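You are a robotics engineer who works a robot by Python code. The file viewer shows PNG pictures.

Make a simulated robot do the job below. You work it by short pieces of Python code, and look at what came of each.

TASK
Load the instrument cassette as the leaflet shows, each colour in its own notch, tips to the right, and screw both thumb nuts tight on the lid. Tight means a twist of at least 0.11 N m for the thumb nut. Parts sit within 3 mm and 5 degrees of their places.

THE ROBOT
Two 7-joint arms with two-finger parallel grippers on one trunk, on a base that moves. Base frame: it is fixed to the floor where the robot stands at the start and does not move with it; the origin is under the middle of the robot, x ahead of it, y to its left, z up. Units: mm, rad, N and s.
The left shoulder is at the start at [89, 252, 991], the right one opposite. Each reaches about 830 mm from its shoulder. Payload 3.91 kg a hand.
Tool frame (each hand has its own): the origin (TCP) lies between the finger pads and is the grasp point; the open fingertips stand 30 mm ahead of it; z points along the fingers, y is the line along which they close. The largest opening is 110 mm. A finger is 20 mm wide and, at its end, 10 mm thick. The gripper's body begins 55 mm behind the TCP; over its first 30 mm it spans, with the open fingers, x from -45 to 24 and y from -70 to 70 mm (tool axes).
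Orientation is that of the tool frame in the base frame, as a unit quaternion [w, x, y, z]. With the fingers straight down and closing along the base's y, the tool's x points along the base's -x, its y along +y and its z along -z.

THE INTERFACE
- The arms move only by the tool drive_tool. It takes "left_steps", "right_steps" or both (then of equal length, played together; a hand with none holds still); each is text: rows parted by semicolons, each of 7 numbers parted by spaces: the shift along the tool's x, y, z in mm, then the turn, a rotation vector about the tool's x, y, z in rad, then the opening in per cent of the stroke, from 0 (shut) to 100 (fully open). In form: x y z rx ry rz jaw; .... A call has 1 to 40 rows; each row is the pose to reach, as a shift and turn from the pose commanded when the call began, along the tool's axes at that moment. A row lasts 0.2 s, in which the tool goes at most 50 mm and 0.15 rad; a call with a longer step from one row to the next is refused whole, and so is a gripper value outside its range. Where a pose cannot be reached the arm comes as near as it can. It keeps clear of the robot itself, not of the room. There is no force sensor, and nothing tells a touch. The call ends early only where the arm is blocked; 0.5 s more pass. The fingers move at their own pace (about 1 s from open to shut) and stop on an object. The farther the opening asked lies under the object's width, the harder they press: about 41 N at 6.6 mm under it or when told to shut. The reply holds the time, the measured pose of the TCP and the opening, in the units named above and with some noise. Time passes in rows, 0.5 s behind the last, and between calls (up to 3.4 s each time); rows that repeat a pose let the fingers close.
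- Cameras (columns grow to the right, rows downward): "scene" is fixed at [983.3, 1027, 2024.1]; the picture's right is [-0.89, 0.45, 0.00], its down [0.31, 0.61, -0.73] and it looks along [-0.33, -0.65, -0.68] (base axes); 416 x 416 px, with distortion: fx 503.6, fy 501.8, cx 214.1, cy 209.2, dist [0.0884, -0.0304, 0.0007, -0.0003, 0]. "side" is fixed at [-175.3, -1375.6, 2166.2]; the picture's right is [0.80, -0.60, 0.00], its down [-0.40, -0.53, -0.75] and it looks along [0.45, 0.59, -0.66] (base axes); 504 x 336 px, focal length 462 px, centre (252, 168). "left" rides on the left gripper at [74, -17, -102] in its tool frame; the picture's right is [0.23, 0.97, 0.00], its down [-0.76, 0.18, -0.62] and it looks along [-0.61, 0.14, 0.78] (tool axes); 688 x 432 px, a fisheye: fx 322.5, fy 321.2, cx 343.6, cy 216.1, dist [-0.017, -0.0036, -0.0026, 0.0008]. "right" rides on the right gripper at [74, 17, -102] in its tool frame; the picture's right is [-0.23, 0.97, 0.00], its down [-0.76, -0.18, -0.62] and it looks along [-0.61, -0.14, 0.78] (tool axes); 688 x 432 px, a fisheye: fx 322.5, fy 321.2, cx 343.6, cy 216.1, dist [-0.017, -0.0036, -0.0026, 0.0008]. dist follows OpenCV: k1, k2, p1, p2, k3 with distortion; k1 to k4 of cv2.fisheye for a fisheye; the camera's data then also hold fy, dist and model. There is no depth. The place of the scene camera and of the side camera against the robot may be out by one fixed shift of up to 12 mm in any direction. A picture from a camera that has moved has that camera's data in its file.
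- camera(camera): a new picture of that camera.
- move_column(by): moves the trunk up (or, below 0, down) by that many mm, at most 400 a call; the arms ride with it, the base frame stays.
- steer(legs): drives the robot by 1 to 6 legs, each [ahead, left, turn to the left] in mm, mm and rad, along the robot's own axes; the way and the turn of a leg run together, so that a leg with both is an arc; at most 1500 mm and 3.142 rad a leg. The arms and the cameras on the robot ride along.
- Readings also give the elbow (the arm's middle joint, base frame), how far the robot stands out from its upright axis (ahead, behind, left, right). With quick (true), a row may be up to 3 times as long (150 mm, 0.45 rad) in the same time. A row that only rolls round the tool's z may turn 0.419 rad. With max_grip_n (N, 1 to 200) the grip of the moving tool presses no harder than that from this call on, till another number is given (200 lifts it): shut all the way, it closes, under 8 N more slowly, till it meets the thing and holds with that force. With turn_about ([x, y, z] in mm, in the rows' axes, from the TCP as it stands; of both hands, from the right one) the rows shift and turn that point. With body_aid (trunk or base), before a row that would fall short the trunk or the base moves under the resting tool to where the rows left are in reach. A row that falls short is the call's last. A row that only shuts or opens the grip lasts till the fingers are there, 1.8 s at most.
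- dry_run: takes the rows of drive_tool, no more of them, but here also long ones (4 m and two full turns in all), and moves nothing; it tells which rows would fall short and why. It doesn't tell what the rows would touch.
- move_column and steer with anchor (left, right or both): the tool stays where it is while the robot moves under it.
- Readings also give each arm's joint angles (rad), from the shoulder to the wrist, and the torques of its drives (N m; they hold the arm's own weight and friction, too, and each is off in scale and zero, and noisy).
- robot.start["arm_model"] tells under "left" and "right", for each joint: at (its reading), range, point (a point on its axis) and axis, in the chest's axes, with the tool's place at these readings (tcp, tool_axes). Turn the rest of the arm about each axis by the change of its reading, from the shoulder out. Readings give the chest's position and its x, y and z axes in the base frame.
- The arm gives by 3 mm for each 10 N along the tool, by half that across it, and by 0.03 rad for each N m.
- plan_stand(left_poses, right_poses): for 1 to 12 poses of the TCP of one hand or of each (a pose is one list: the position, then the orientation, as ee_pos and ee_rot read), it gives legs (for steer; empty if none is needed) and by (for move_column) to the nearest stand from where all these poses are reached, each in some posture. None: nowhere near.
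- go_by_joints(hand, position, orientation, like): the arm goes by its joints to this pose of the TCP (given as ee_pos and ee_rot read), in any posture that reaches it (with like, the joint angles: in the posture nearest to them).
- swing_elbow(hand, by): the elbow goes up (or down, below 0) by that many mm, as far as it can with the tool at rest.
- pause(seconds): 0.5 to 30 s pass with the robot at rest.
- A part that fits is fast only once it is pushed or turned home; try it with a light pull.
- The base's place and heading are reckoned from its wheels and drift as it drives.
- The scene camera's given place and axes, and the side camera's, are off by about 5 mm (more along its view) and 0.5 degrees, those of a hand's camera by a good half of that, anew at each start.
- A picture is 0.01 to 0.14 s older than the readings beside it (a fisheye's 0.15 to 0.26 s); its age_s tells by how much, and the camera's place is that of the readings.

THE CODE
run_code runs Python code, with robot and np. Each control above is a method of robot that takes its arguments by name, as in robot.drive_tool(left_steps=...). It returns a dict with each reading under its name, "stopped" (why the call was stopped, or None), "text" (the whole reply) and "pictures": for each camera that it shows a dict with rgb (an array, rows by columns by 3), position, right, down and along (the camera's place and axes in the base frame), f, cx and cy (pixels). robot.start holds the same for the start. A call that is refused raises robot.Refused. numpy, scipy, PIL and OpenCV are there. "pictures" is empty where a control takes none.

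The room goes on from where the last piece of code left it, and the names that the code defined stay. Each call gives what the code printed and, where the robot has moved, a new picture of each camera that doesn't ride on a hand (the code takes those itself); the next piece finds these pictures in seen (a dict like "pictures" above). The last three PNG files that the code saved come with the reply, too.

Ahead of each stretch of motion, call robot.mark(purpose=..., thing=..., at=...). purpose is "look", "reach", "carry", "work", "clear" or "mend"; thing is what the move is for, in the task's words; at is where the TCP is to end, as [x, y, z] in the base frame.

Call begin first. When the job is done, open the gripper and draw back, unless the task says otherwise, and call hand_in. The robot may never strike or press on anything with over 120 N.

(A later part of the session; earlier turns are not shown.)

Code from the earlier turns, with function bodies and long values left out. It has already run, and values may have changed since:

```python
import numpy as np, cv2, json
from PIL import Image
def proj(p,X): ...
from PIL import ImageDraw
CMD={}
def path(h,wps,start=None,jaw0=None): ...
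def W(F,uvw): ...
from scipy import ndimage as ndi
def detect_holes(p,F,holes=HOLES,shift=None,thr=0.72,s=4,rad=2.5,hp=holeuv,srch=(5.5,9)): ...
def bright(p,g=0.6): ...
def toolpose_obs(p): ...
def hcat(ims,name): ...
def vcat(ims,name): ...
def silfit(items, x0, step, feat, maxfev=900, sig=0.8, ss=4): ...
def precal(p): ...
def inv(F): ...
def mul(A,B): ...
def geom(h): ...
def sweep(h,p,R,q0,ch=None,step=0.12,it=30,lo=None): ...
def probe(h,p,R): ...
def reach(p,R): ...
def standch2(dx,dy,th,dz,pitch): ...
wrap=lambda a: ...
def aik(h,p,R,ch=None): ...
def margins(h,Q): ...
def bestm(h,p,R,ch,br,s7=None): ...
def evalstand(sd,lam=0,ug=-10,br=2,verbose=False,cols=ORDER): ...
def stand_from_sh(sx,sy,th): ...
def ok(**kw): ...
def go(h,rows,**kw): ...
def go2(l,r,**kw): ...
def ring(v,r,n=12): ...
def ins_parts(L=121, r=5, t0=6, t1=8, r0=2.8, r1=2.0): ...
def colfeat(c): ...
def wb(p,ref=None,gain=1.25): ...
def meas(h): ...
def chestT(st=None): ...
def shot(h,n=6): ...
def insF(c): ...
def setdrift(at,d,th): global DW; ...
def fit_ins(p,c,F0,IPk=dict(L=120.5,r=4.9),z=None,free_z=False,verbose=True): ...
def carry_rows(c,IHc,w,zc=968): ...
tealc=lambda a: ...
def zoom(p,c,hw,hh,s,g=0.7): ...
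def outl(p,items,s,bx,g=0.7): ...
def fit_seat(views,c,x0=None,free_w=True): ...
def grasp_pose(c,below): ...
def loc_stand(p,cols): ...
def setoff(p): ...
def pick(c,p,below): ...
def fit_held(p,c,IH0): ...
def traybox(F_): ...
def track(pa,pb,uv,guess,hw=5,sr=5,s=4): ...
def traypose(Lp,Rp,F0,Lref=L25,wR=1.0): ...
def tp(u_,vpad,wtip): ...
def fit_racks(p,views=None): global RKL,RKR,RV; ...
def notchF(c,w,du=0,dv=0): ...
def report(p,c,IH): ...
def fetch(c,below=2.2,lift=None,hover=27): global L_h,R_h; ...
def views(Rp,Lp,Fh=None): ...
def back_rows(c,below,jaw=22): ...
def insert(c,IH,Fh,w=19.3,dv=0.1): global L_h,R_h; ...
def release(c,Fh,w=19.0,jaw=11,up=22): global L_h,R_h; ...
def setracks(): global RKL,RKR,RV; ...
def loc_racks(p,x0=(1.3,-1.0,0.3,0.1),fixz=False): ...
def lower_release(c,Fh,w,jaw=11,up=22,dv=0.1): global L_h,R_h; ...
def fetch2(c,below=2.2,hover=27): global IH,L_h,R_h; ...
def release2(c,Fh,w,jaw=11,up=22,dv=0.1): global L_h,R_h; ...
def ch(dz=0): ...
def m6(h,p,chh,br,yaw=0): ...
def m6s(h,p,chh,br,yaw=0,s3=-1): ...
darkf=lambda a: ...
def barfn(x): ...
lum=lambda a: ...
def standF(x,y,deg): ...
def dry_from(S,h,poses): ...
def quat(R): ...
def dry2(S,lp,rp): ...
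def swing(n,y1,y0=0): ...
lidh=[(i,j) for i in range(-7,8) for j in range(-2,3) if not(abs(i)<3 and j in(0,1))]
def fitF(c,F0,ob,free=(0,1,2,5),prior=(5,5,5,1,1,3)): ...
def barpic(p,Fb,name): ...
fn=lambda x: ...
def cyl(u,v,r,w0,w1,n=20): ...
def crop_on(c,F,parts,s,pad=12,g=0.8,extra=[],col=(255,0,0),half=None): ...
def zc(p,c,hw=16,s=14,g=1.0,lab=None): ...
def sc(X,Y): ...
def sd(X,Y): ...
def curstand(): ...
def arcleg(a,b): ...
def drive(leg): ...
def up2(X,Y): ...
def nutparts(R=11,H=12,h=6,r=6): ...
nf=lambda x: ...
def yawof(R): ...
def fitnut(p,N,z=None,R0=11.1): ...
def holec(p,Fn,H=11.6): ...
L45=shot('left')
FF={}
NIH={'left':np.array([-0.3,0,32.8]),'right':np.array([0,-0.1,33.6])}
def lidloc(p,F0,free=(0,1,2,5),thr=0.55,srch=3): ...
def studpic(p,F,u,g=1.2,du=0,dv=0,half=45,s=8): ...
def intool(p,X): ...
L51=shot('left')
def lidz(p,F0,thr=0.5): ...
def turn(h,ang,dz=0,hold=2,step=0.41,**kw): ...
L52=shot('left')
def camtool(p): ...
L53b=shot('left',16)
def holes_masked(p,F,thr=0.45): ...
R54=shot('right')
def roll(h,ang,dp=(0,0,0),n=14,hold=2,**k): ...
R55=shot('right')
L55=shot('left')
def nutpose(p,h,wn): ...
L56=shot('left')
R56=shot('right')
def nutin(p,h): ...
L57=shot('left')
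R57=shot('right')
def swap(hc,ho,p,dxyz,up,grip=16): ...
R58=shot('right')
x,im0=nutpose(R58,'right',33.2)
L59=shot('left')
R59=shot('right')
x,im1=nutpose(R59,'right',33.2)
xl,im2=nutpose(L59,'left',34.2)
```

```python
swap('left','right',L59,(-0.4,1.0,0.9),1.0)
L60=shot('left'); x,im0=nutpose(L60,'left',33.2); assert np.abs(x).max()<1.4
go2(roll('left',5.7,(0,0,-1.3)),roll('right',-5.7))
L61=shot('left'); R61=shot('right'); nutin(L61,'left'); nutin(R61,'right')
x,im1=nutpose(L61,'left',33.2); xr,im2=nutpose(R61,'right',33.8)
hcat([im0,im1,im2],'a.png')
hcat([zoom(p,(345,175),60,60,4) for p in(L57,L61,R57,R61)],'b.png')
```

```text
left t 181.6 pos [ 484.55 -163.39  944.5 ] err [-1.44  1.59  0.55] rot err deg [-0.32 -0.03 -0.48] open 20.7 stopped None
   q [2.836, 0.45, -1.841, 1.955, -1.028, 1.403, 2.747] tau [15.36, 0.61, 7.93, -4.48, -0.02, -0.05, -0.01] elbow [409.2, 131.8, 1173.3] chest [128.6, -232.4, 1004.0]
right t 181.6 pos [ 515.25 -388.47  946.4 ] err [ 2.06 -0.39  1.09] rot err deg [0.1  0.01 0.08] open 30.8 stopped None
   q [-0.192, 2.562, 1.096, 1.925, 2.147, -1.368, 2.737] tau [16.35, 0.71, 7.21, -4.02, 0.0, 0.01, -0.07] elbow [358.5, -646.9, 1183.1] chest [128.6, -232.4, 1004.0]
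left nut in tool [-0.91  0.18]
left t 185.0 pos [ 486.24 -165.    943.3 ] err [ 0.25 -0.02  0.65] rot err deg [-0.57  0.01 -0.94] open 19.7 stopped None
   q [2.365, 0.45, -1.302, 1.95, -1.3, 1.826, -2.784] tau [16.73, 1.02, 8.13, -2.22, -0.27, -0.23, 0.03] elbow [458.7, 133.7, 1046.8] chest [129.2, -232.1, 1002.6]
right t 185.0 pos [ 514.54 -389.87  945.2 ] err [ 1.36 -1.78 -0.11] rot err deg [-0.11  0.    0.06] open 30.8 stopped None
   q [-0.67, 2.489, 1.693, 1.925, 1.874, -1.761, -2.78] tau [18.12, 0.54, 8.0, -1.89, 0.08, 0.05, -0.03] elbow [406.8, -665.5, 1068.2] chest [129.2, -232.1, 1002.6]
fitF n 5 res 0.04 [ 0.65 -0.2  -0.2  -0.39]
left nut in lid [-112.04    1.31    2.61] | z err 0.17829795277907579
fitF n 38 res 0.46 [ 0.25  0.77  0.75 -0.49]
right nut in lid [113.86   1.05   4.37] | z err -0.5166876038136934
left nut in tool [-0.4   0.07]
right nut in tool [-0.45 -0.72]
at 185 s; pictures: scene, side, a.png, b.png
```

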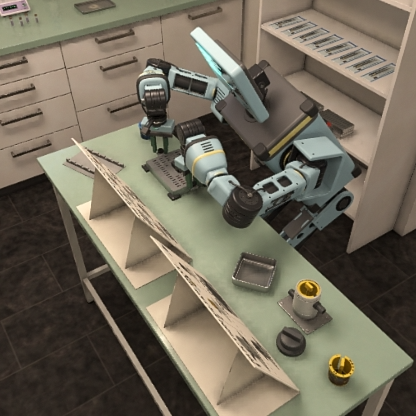

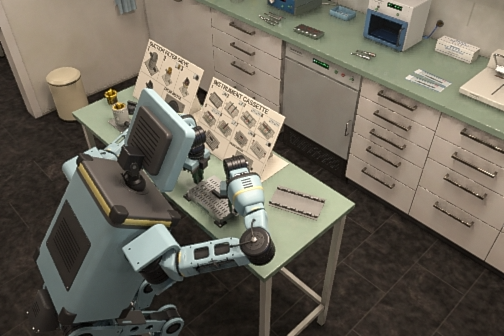

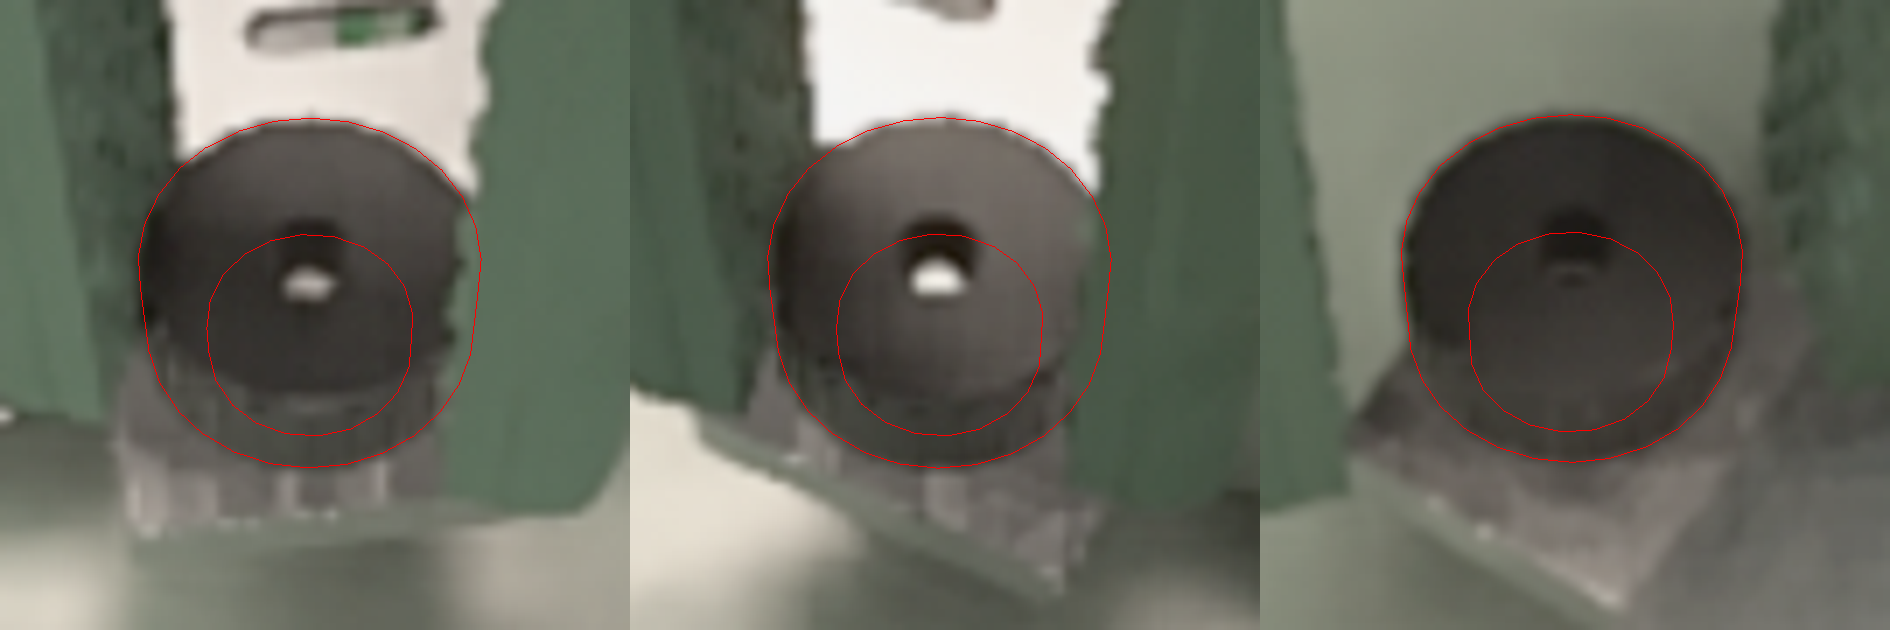

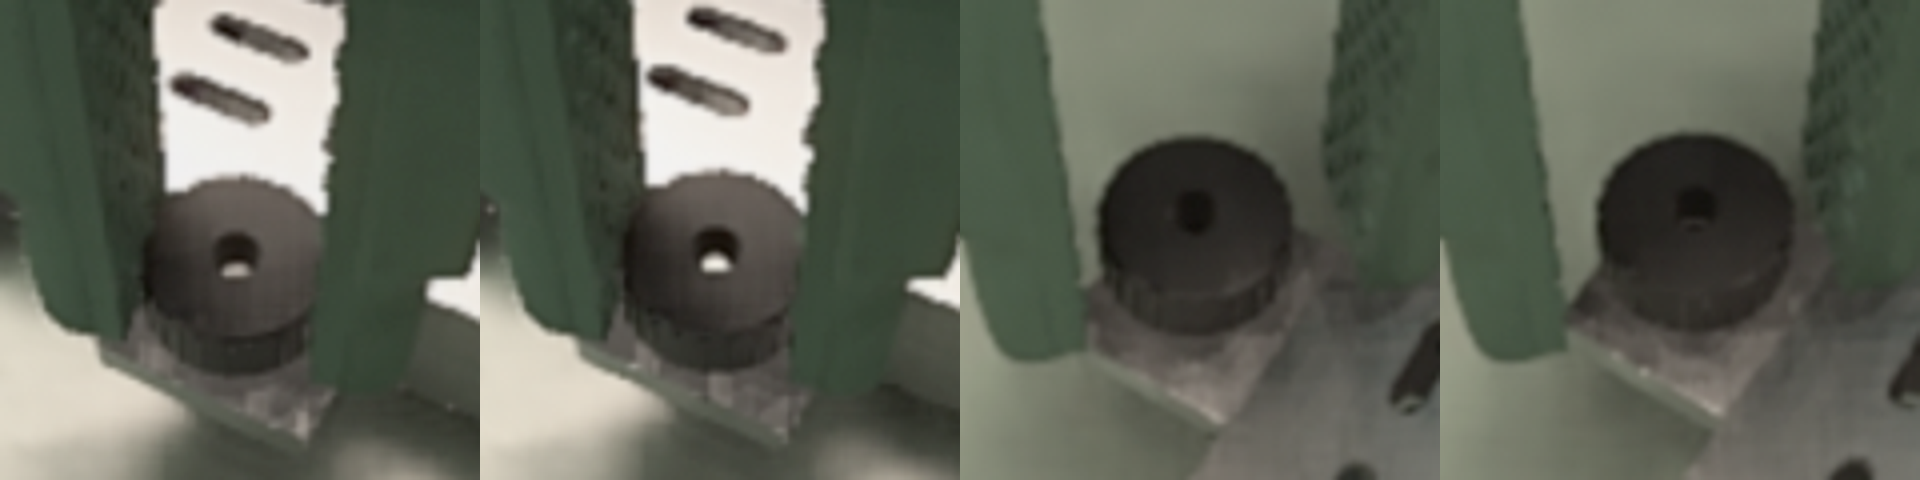

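```python
def knurl(p,h,wn=33.2,x=None):
    c=precal(p); T=toolpose_obs(p)
    if x is None:
        nf=lambda x:(mul(T,(np.array([x[0],x[1],wn]),np.diag([1.,-1,-1]))),nutparts(11.05,11.8,3.5,7)); x=silfit([(c,nf)],[0,0],[.6,.6],lum,maxfev=120)
    a0=-13 if h=='left' else 13
    ang=np.radians(np.arange(-60,60,0.25)+a0); zz=np.arange(-13,-1,0.1)
    P=np.stack(np.broadcast_arrays(x[0]+11*np.cos(ang)[None],x[1]+11*np.sin(ang)[None],wn+zz[:,None]),-1)
    uv=proj(c,W(T,P.reshape(-1,3))).reshape(len(zz),len(ang),2).astype(np.float32)
    g=cv2.remap(p['rgb'].astype(np.float32).mean(-1),uv[...,0],uv[...,1],cv2.INTER_CUBIC); prof=g[35:75].mean(0); prof=prof-ndi.gaussian_filter1d(prof,24)
    return g,prof
def kim(g,lab):
    d=g-ndi.gaussian_filter(g,(3,30)); im=Image.fromarray(np.clip(128+d*22,0,255).astype(np.uint8)).convert('RGB').resize((960,120)); ImageDraw.Draw(im).text((3,3),lab,fill=(255,0,0)); return im
L61b=shot('left',24)
K={k:knurl(p,'left') for k,p in(('L45',L45),('L51',L51),('L52',L52),('L53b',L53b),('L56',L56),('L57',L57),('L60',L60),('L61b',L61b))}
vcat([kim(v[0],k) for k,v in K.items()],'a.png')
for k,(g,pr) in K.items():
    f=np.abs(np.fft.rfft(pr[60:420]*np.hanning(360),4096)); i=f[20:200].argmax()+20; print(k,'period deg',4096/i*0.25,'amp',f[i]/90)
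hcat([zc(p,(345,171),hw=10,s=20) for p in(L53b,L57,L60,L61b)],'b.png')
```

```text
L45 period deg 17.655172413793103 amp 0.5926353317827169
L51 period deg 17.964912280701753 amp 1.0283996548930987
L52 period deg 18.962962962962962 amp 0.7604799296546945
L53b period deg 14.027397260273972 amp 1.0745029677272782
L56 period deg 14.027397260273972 amp 1.2204050843293777
L57 period deg 13.653333333333334 amp 0.884539622495213
L60 period deg 14.027397260273972 amp 1.4970933986294432
L61b period deg 13.2987012987013 amp 0.5774954523193929
at 185 s; pictures: a.png, b.png
```

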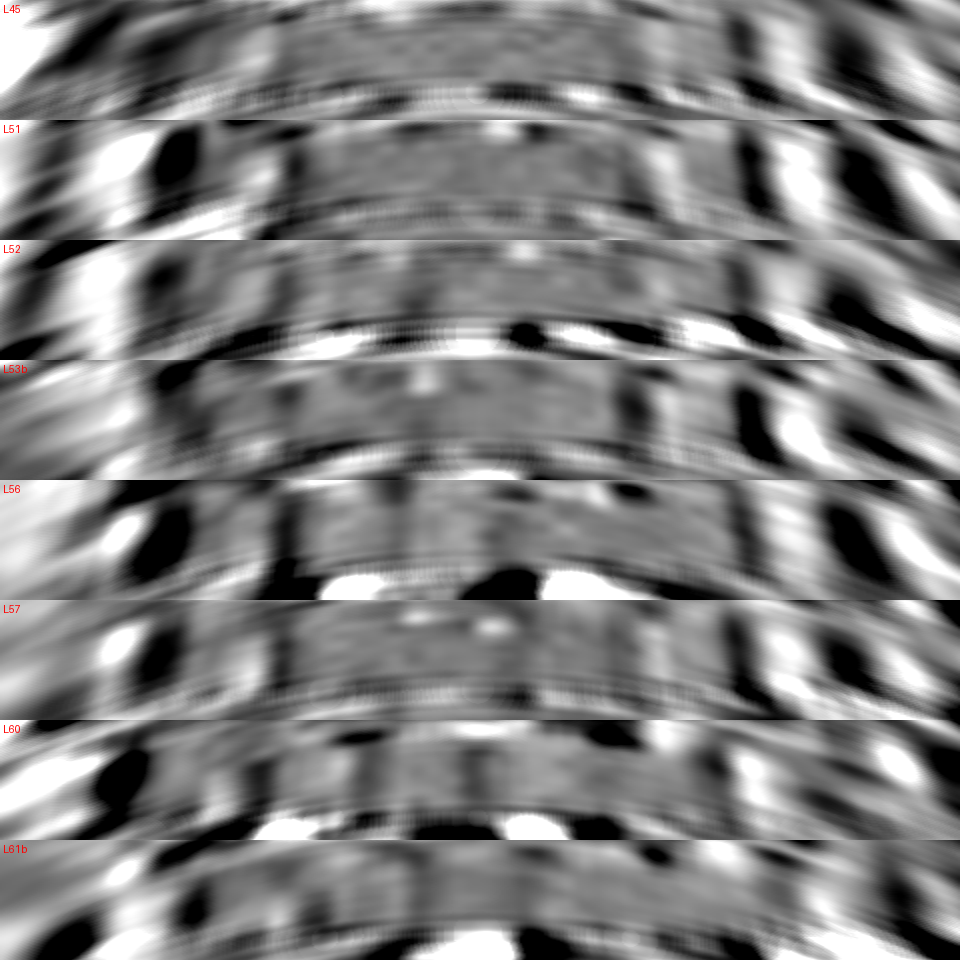

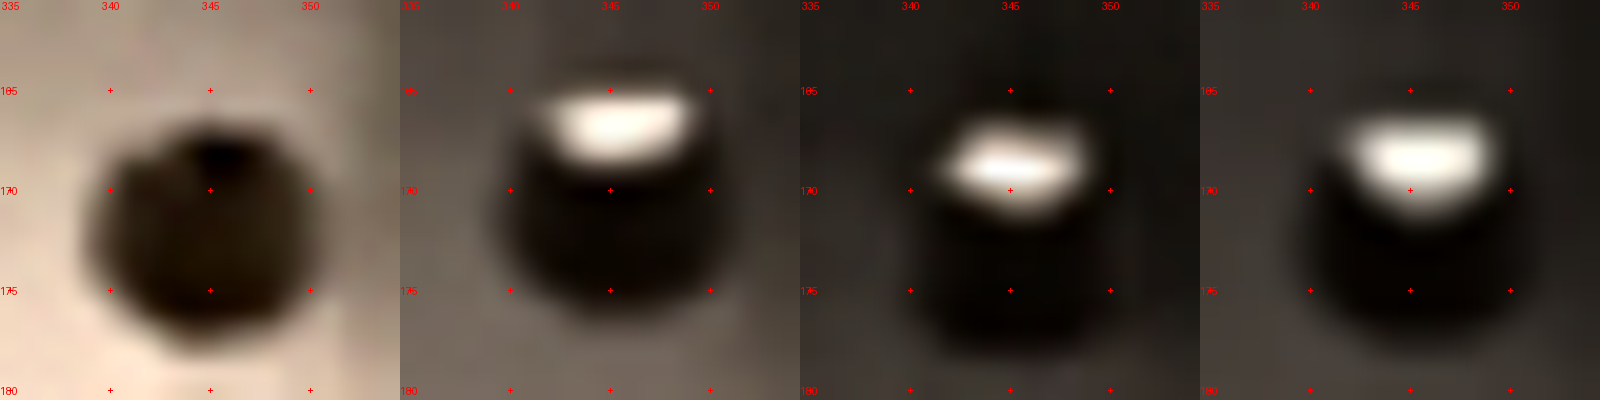

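```python
go('left',path('left',[dict(rv=[0,0,0.15],n=1)]))
L62=shot('left',24)
x0=np.array([-0.4,0.07]); K2={'L61b':knurl(L61b,'left',x=x0),'L62':knurl(L62,'left',x=x0)}
vcat([kim(v[0],k) for k,v in K2.items()],'a.png')
nutpose(L62,'left',33.2)
hcat([zoom(p,(345,165),45,45,8,g=0.5) for p in(L61b,L62)],'b.png')
```

```text
left t 185.6 pos [ 486.14 -165.2   943.3 ] err [ 0.15 -0.22  0.65] rot err deg [-0.41  0.04 -0.53] open 19.7 stopped None
   q [2.351, 0.445, -1.285, 1.95, -1.309, 1.84, -2.922] tau [17.05, -0.18, 8.06, -2.19, 0.16, -0.28, -0.02] elbow [461.4, 130.8, 1042.4] chest [129.5, -232.0, 1002.6]
left nut in tool [-0.41  0.04]
at 186 s; pictures: scene, side, a.png, b.png
```

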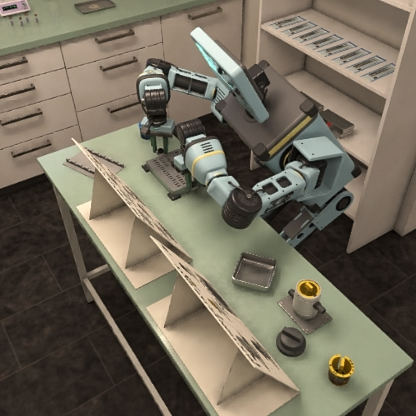

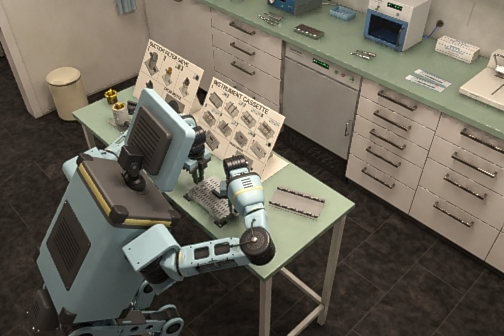

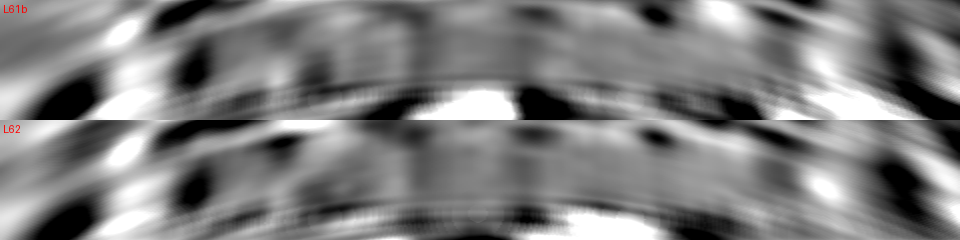

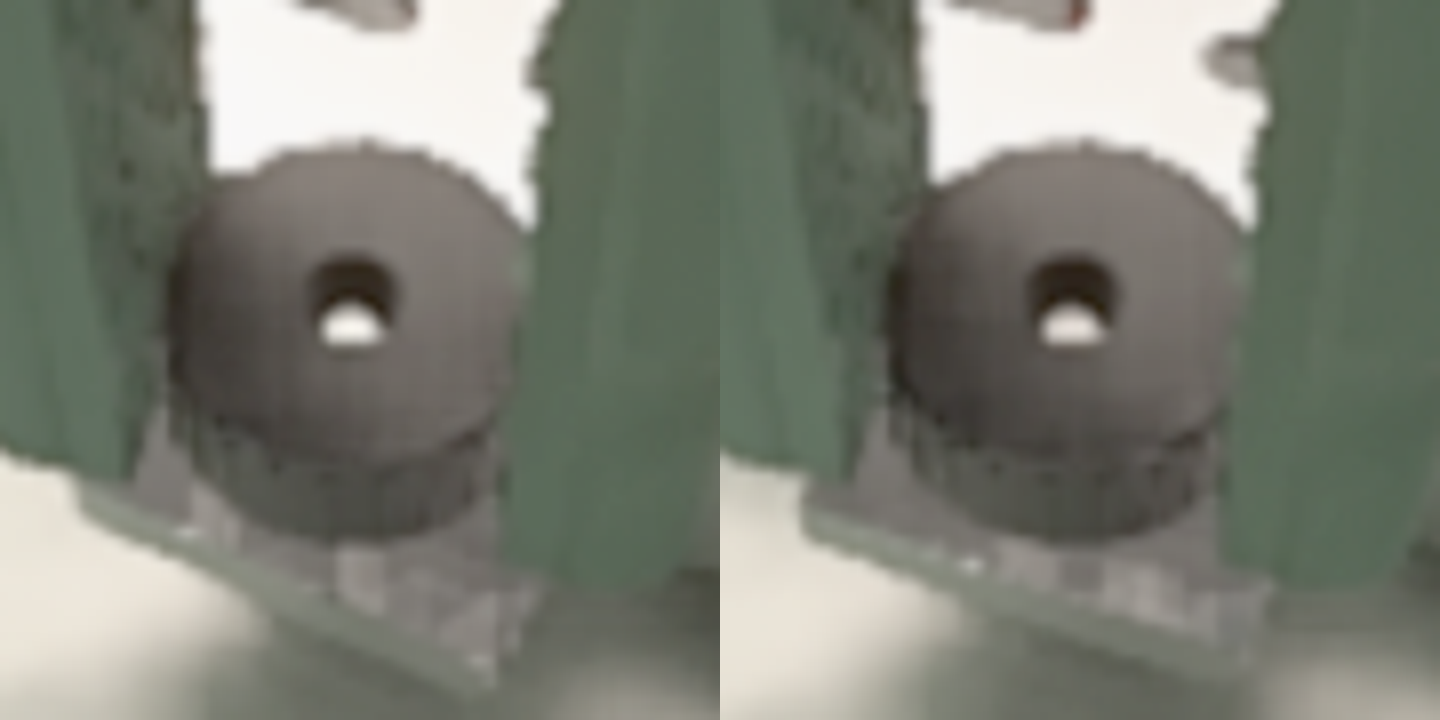

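```python
swap('right','left',R61,(-0.5,-0.7,0.2),0.3)
R63=shot('right',16); x,im0=nutpose(R63,'right',33.5); assert np.abs(x).max()<1.4
go2(roll('left',-5.85,n=15),roll('right',5.7,(0,0,-1.0),n=15))
L64=shot('left'); R64=shot('right',16); nutin(L64,'left'); nutin(R64,'right')
x,im1=nutpose(R64,'right',33.5); xl,im2=nutpose(L64,'left',33.2)
hcat([im0,im1,im2],'a.png')
vcat([kim(knurl(p,'right',33.5)[0],k) for k,p in(('R54',R54),('R55',R55),('R58',R58),('R59',R59),('R63',R63),('R64',R64))],'b.png')
```

```text
left t 187.0 pos [ 484.63 -165.59  944.1 ] err [-1.36 -0.61  1.15] rot err deg [-0.41  0.04 -0.53] open 30.7 stopped None
   q [2.347, 0.445, -1.286, 1.951, -1.311, 1.836, -2.922] tau [17.12, 1.21, 7.81, -2.37, 0.09, 0.04, 0.01] elbow [460.2, 131.2, 1047.0] chest [129.2, -231.2, 1004.1]
right t 187.0 pos [ 514.24 -389.36  945.3 ] err [ 1.92 -1.3   0.19] rot err deg [-0.11 -0.25 -0.2 ] open 20.9 stopped None
   q [-0.658, 2.489, 1.674, 1.929, 1.878, -1.747, -2.779] tau [17.4, 0.54, 8.17, -1.92, 0.04, 0.0, -0.09] elbow [405.9, -667.7, 1073.9] chest [129.2, -231.2, 1004.1]
right nut in tool [-0.54 -0.31]
left t 190.5 pos [ 484.73 -165.49  943.2 ] err [-1.26 -0.51  0.25] rot err deg [-0.32 -0.03 -0.39] open 30.7 stopped None
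   q [2.758, 0.466, -1.756, 1.955, -1.084, 1.466, 2.786] tau [16.15, 1.26, 7.91, -3.61, -0.02, 0.02, 0.01] elbow [419.7, 135.7, 1152.0] chest [129.3, -231.2, 1004.3]
right t 190.5 pos [ 514.75 -388.57  944.1 ] err [ 2.42 -0.5  -0.01] rot err deg [-0.07 -0.15 -0.08] open 20.7 stopped None
   q [-0.222, 2.55, 1.131, 1.929, 2.124, -1.391, 2.759] tau [16.47, 1.78, 7.07, -3.82, 0.13, -0.08, -0.01] elbow [366.6, -653.8, 1173.2] chest [129.3, -231.2, 1004.3]
fitF n 3 res 0.04 [-0.19  0.59  0.2   0.59]
left nut in lid [-112.45    1.37    2.23] | z err -0.10739497281383592
fitF n 26 res 0.23 [ 0.3   1.06  1.5  -0.55]
right nut in lid [112.96   0.19   2.96] | z err 0.03038855836257426
right nut in tool [-0.75 -0.25]
left nut in tool [-1.09  0.34]
at 191 s; pictures: scene, side, a.png, b.png
```

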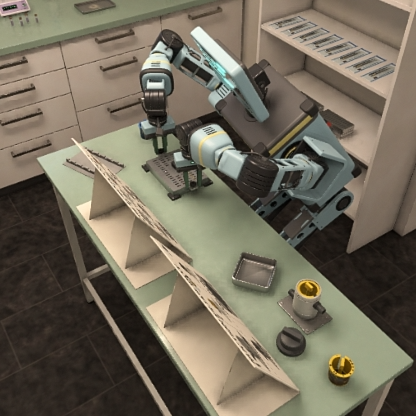

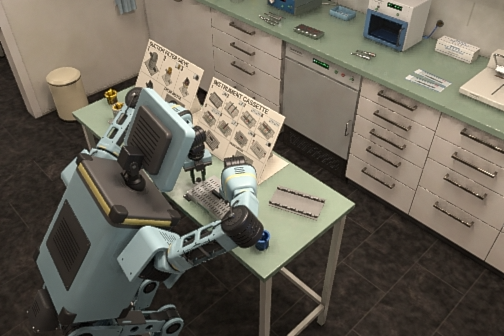

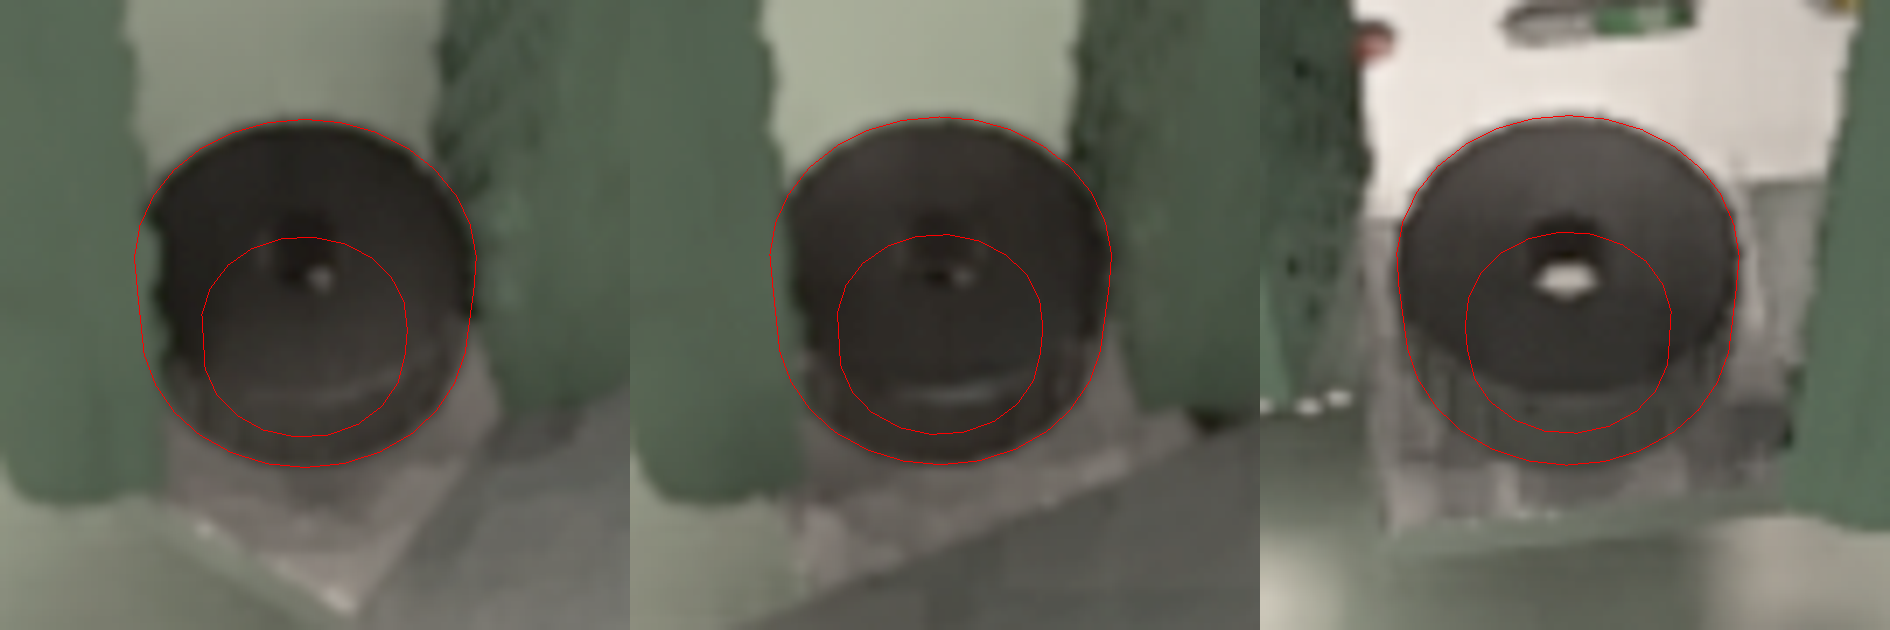

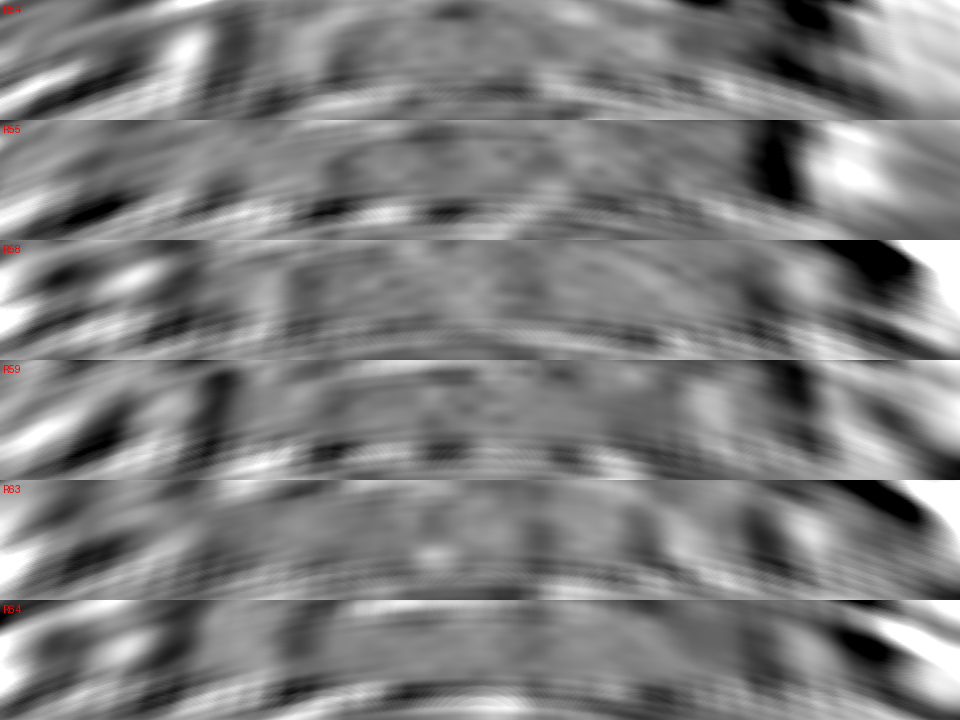

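```python
swap('left','right',L64,(-0.3,0.3,-0.5),0.5)
L65=shot('left',16); x,im0=nutpose(L65,'left',32.4); assert np.abs(x).max()<1.4
go2(roll('left',5.7,(0,0,-0.8),hold=0),roll('right',-5.7,hold=0))
L66=shot('left',16); R66=shot('right'); nutin(L66,'left'); nutin(R66,'right')
x,im1=nutpose(L66,'left',32.4); xr,im2=nutpose(R66,'right',33.0)
hcat([im0,im1,im2],'a.png')
vcat([kim(knurl(p,'left',32.4)[0],k) for k,p in(('L65',L65),('L66',L66))],'b.png')
hcat([zc(p,(345,171),hw=10,s=20) for p in(L61b,L65,L66)],'c.png')
```

```text
left t 192.0 pos [ 485.04 -164.39  943.9 ] err [-1.17  0.95  0.45] rot err deg [-0.32 -0.03 -0.48] open 21.3 stopped None
   q [2.758, 0.464, -1.754, 1.951, -1.082, 1.468, 2.782] tau [16.31, 1.18, 8.31, -3.53, 0.0, -0.01, -0.08] elbow [419.3, 136.6, 1155.5] chest [129.2, -231.2, 1004.3]
right t 192.0 pos [ 514.75 -389.07  945.2 ] err [ 2.42 -1.    0.59] rot err deg [-0.07 -0.15 -0.08] open 30.9 stopped None
   q [-0.218, 2.548, 1.131, 1.929, 2.126, -1.393, 2.758] tau [16.08, 0.98, 7.21, -3.89, -0.01, 0.04, -0.07] elbow [362.9, -653.4, 1174.7] chest [129.2, -231.2, 1004.3]
left nut in tool [0.29 0.04]
left t 195.3 pos [ 486.14 -164.5   942.9 ] err [-0.08  0.84  0.25] rot err deg [-0.41  0.03 -0.62] open 21.3 stopped None
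   q [2.34, 0.443, -1.278, 1.95, -1.318, 1.845, -2.773] tau [16.47, 0.92, 8.64, -2.04, -0.13, -0.11, -0.08] elbow [460.3, 129.5, 1042.7] chest [129.1, -232.5, 1002.2]
right t 195.3 pos [ 513.05 -388.56  944.3 ] err [ 0.72 -0.49 -0.31] rot err deg [ 0.14 -0.25  0.06] open 30.9 stopped None
   q [-0.637, 2.484, 1.651, 1.932, 1.89, -1.728, -2.786] tau [17.71, 0.99, 7.77, -2.37, -0.02, -0.05, -0.12] elbow [405.3, -667.8, 1076.2] chest [129.1, -232.5, 1002.2]
fitF n 4 res 0.05 [ 1.46 -1.91 -0.36 -2.02]
left nut in lid [-112.29    1.61    2.79] | z err 0.20387806340374937
fitF n 28 res 0.48 [ 0.14 -1.45  0.84  1.2 ]
right nut in lid [112.33   0.42   3.96] | z err -0.12337817970478682
left nut in tool [ 0.36 -0.04]
right nut in tool [-0.14  1.21]
at 195 s; pictures: scene, side, a.png, b.png, c.png
```

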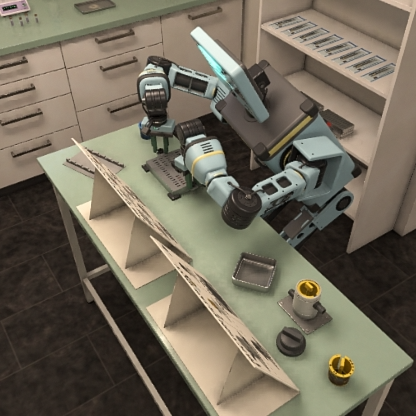

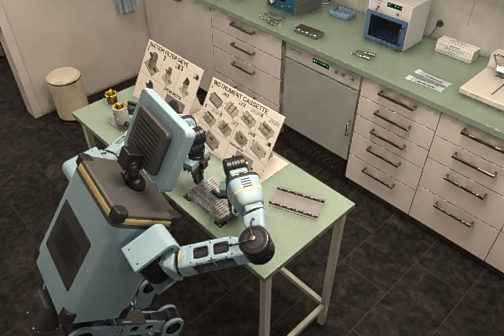

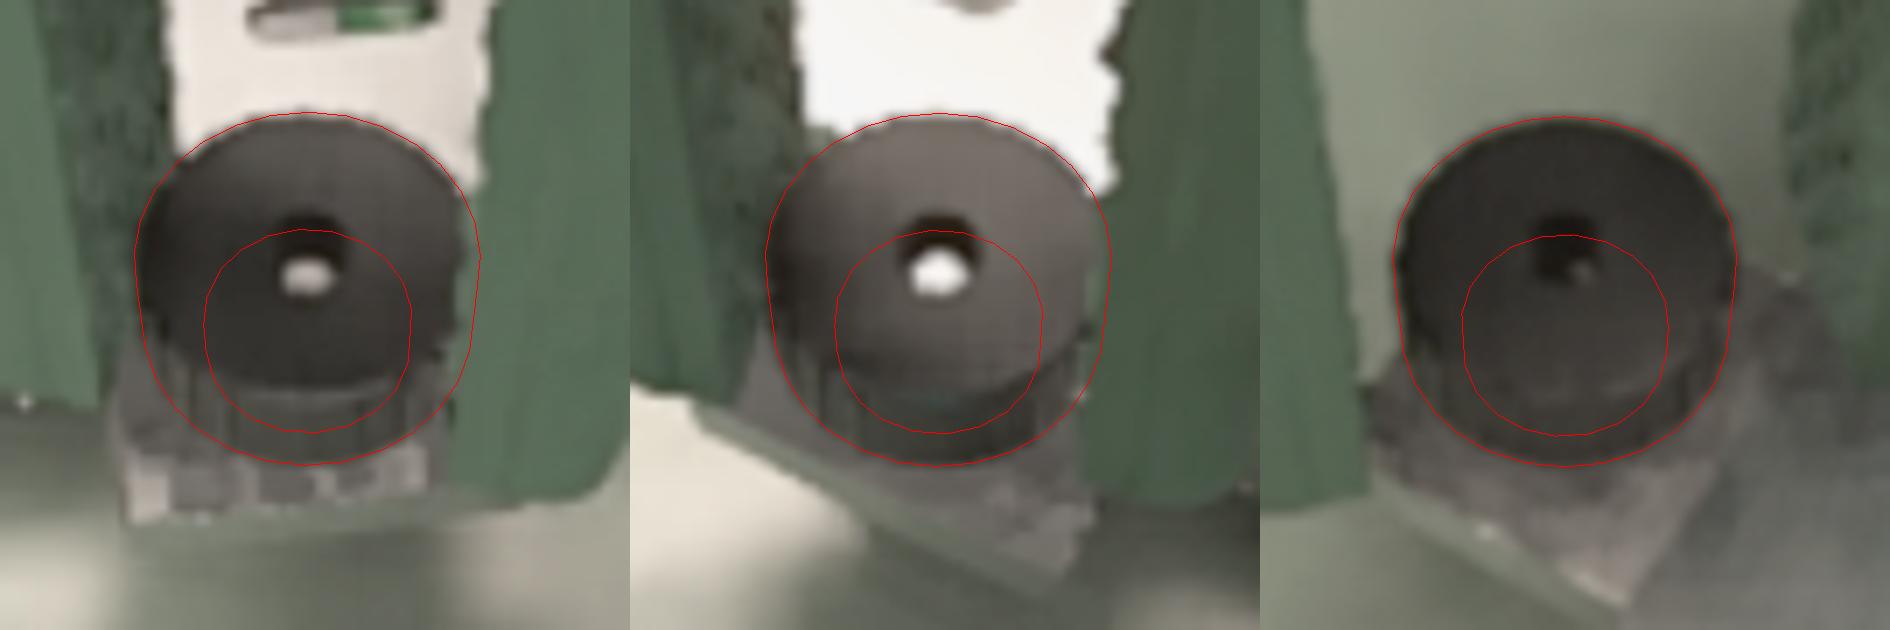

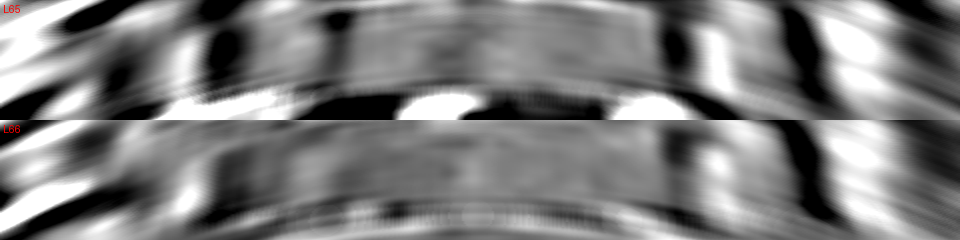

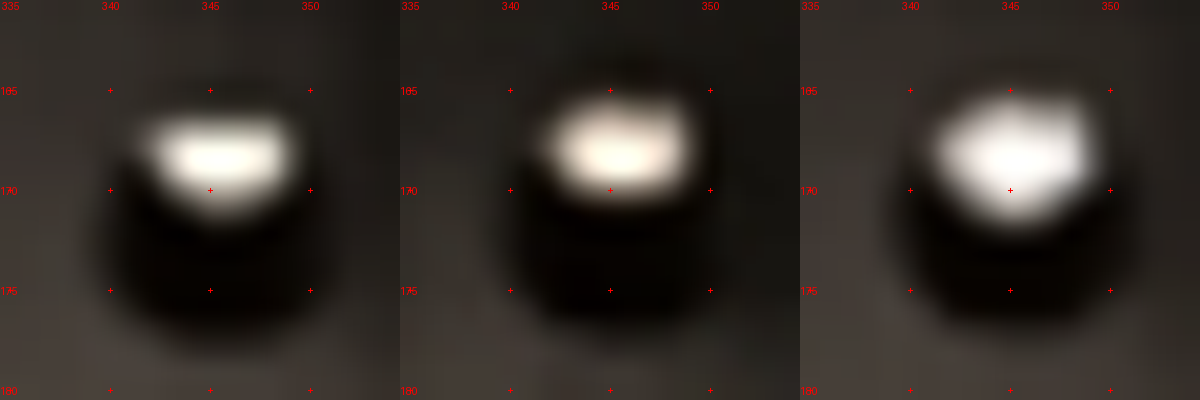

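```python
hcat([Image.fromarray(bright(p,0.9)['rgb']).rotate(180).crop((140,130,548,360)).resize((816,460),Image.BICUBIC) for p in(L61b,L66)],'a.png')
hcat([Image.fromarray(bright(p,0.8)['rgb']).rotate(180).crop((220,170,628,432)).resize((816,524),Image.BICUBIC) for p in(R61,R66)],'b.png')
for p in(R57,R61,R66):
    c=precal(p); ob,sh=detect_holes(c,FF['right'],lidh,srch=(3,3),thr=0.65); Fk=fitF(c,FF['right'],ob); print(sh,mul(inv(Fk),(W(toolpose_obs(p),NIH['right']),np.eye(3)))[0])
```

```text
fitF n 44 res 0.45 [ 0.32 -1.73  1.77  0.51]
(np.float64(0.0), np.float64(-2.5)) [112.1   -0.65   5.46]
fitF n 42 res 0.44 [ 0.74  0.32  0.89 -0.48]
(np.float64(0.5), np.float64(-0.5)) [113.87   0.99   4.22]
fitF n 37 res 0.49 [ 1.17 -3.31  0.97  1.27]
(np.float64(1.0), np.float64(-3.0)) [112.3    0.13   3.84]
at 195 s; pictures: a.png, b.png
```

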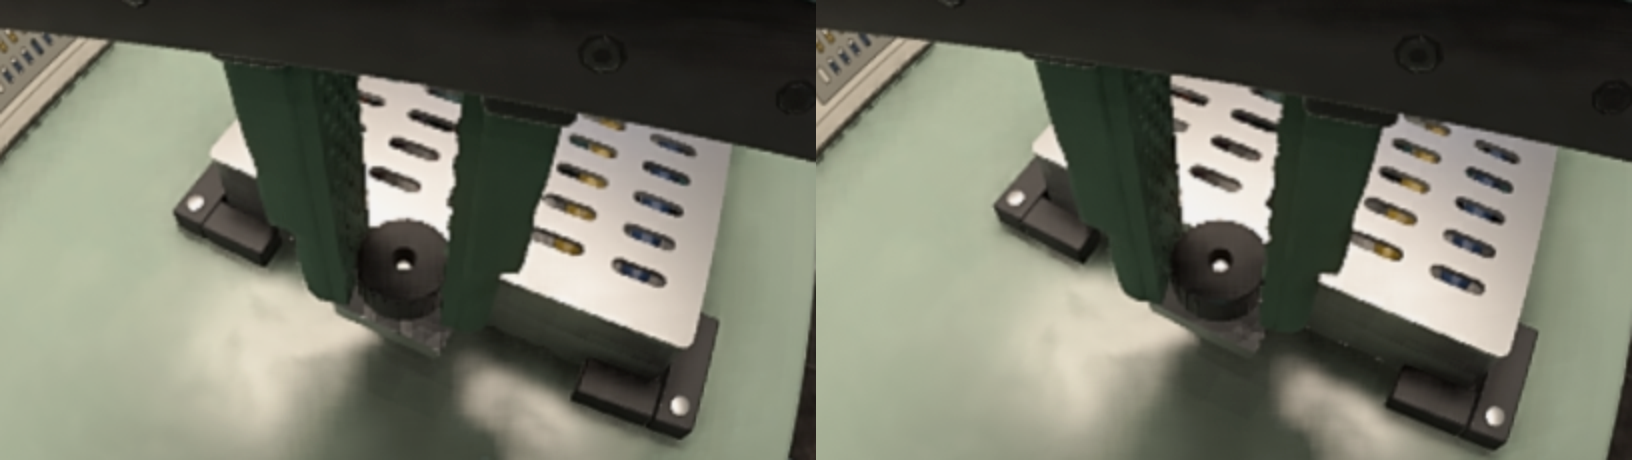

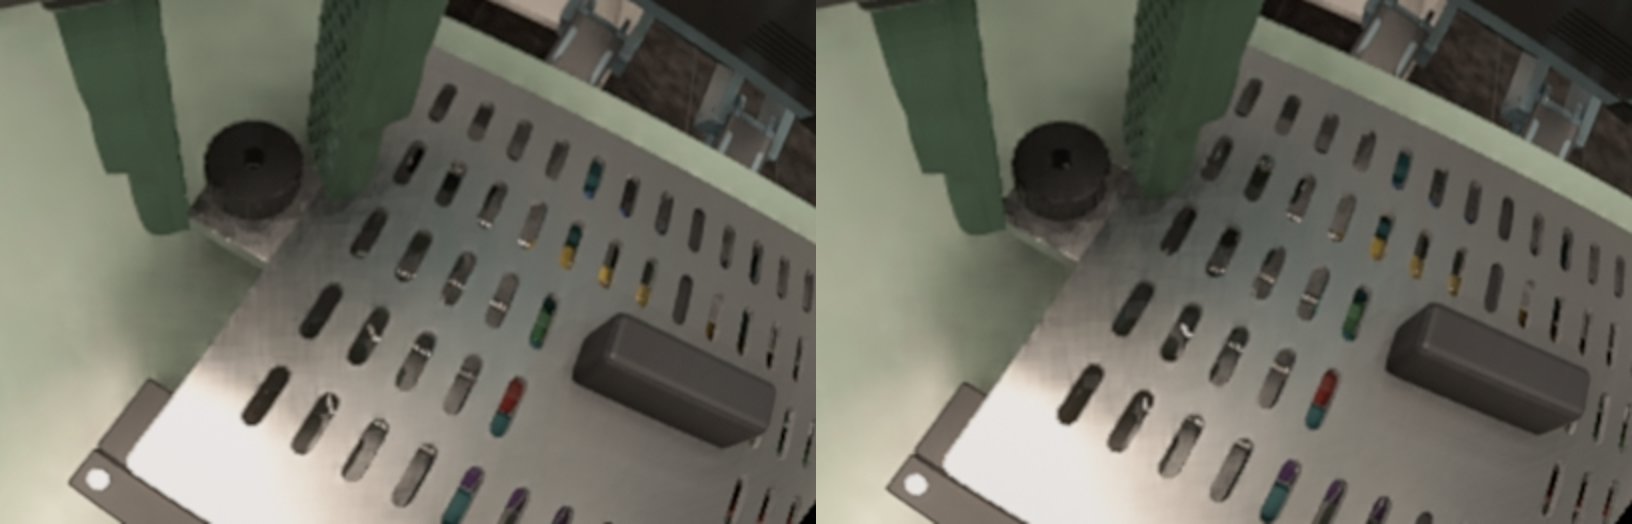

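```python
swap('right','left',R66,(-0.1,0.9,0.0),0.0)
R67=shot('right',16); x,im0=nutpose(R67,'right',33.0); assert np.abs(x).max()<1.4
go2(roll('left',-5.7,hold=1),roll('right',5.7,(0,0,-0.8),hold=1))
L68=shot('left'); R68=shot('right',16); nutin(L68,'left'); nutin(R68,'right')
x,im1=nutpose(R68,'right',33.0); xl,im2=nutpose(L68,'left',32.4)
hcat([im0,im1,im2],'a.png')
vcat([kim(knurl(p,'right',33.0)[0],k) for k,p in(('R67',R67),('R68',R68))],'b.png')
```

```text
left t 196.8 pos [ 486.14 -164.4   942.9 ] err [-0.07  0.94  0.25] rot err deg [-0.41  0.04 -0.78] open 30.8 stopped None
   q [2.34, 0.443, -1.278, 1.951, -1.318, 1.845, -2.773] tau [17.27, 1.09, 8.28, -1.77, 0.02, 0.03, 0.02] elbow [460.3, 129.5, 1042.7] chest [129.2, -232.5, 1002.2]
right t 196.8 pos [ 514.75 -387.67  944.5 ] err [ 1.77  1.02 -0.11] rot err deg [ 0.04 -0.05  0.31] open 21.4 stopped None
   q [-0.635, 2.487, 1.648, 1.927, 1.89, -1.73, -2.791] tau [17.22, 0.41, 8.09, -2.17, -0.02, -0.01, -0.06] elbow [402.9, -667.6, 1078.5] chest [129.2, -232.5, 1002.2]
right nut in tool [-0.27 -0.13]
left t 200.1 pos [ 487.45 -163.51  943.5 ] err [1.23 1.83 0.85] rot err deg [-0.33 -0.19 -0.23] open 30.8 stopped None
   q [2.871, 0.44, -1.876, 1.95, -1.007, 1.377, 2.733] tau [15.35, 0.81, 7.18, -4.27, 0.01, -0.04, -0.02] elbow [407.4, 130.6, 1178.5] chest [129.5, -232.1, 1001.8]
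right t 200.1 pos [ 514.05 -388.26  943.8 ] err [ 1.06  0.42 -0.01] rot err deg [ 0.25 -0.16 -0.25] open 21.4 stopped None
   q [-0.173, 2.564, 1.075, 1.93, 2.155, -1.353, 2.737] tau [16.04, 0.03, 6.59, -3.43, 0.04, -0.46, -0.11] elbow [357.4, -647.7, 1182.1] chest [129.5, -232.1, 1001.8]
fitF n 3 res 0.02 [ 0.16  2.5  -0.1   1.97]
left nut in lid [-112.64    2.1     3.13] | z err 0.800652332443633
fitF n 11 res 0.27 [ 1.79  3.35  0.96 -2.93]
right nut in lid [112.88   0.18   2.97] | z err -0.1978431065924724
right nut in tool [-0.26 -0.06]
left nut in tool [ 0.15 -0.48]
at 200 s; pictures: scene, side, a.png, b.png
```

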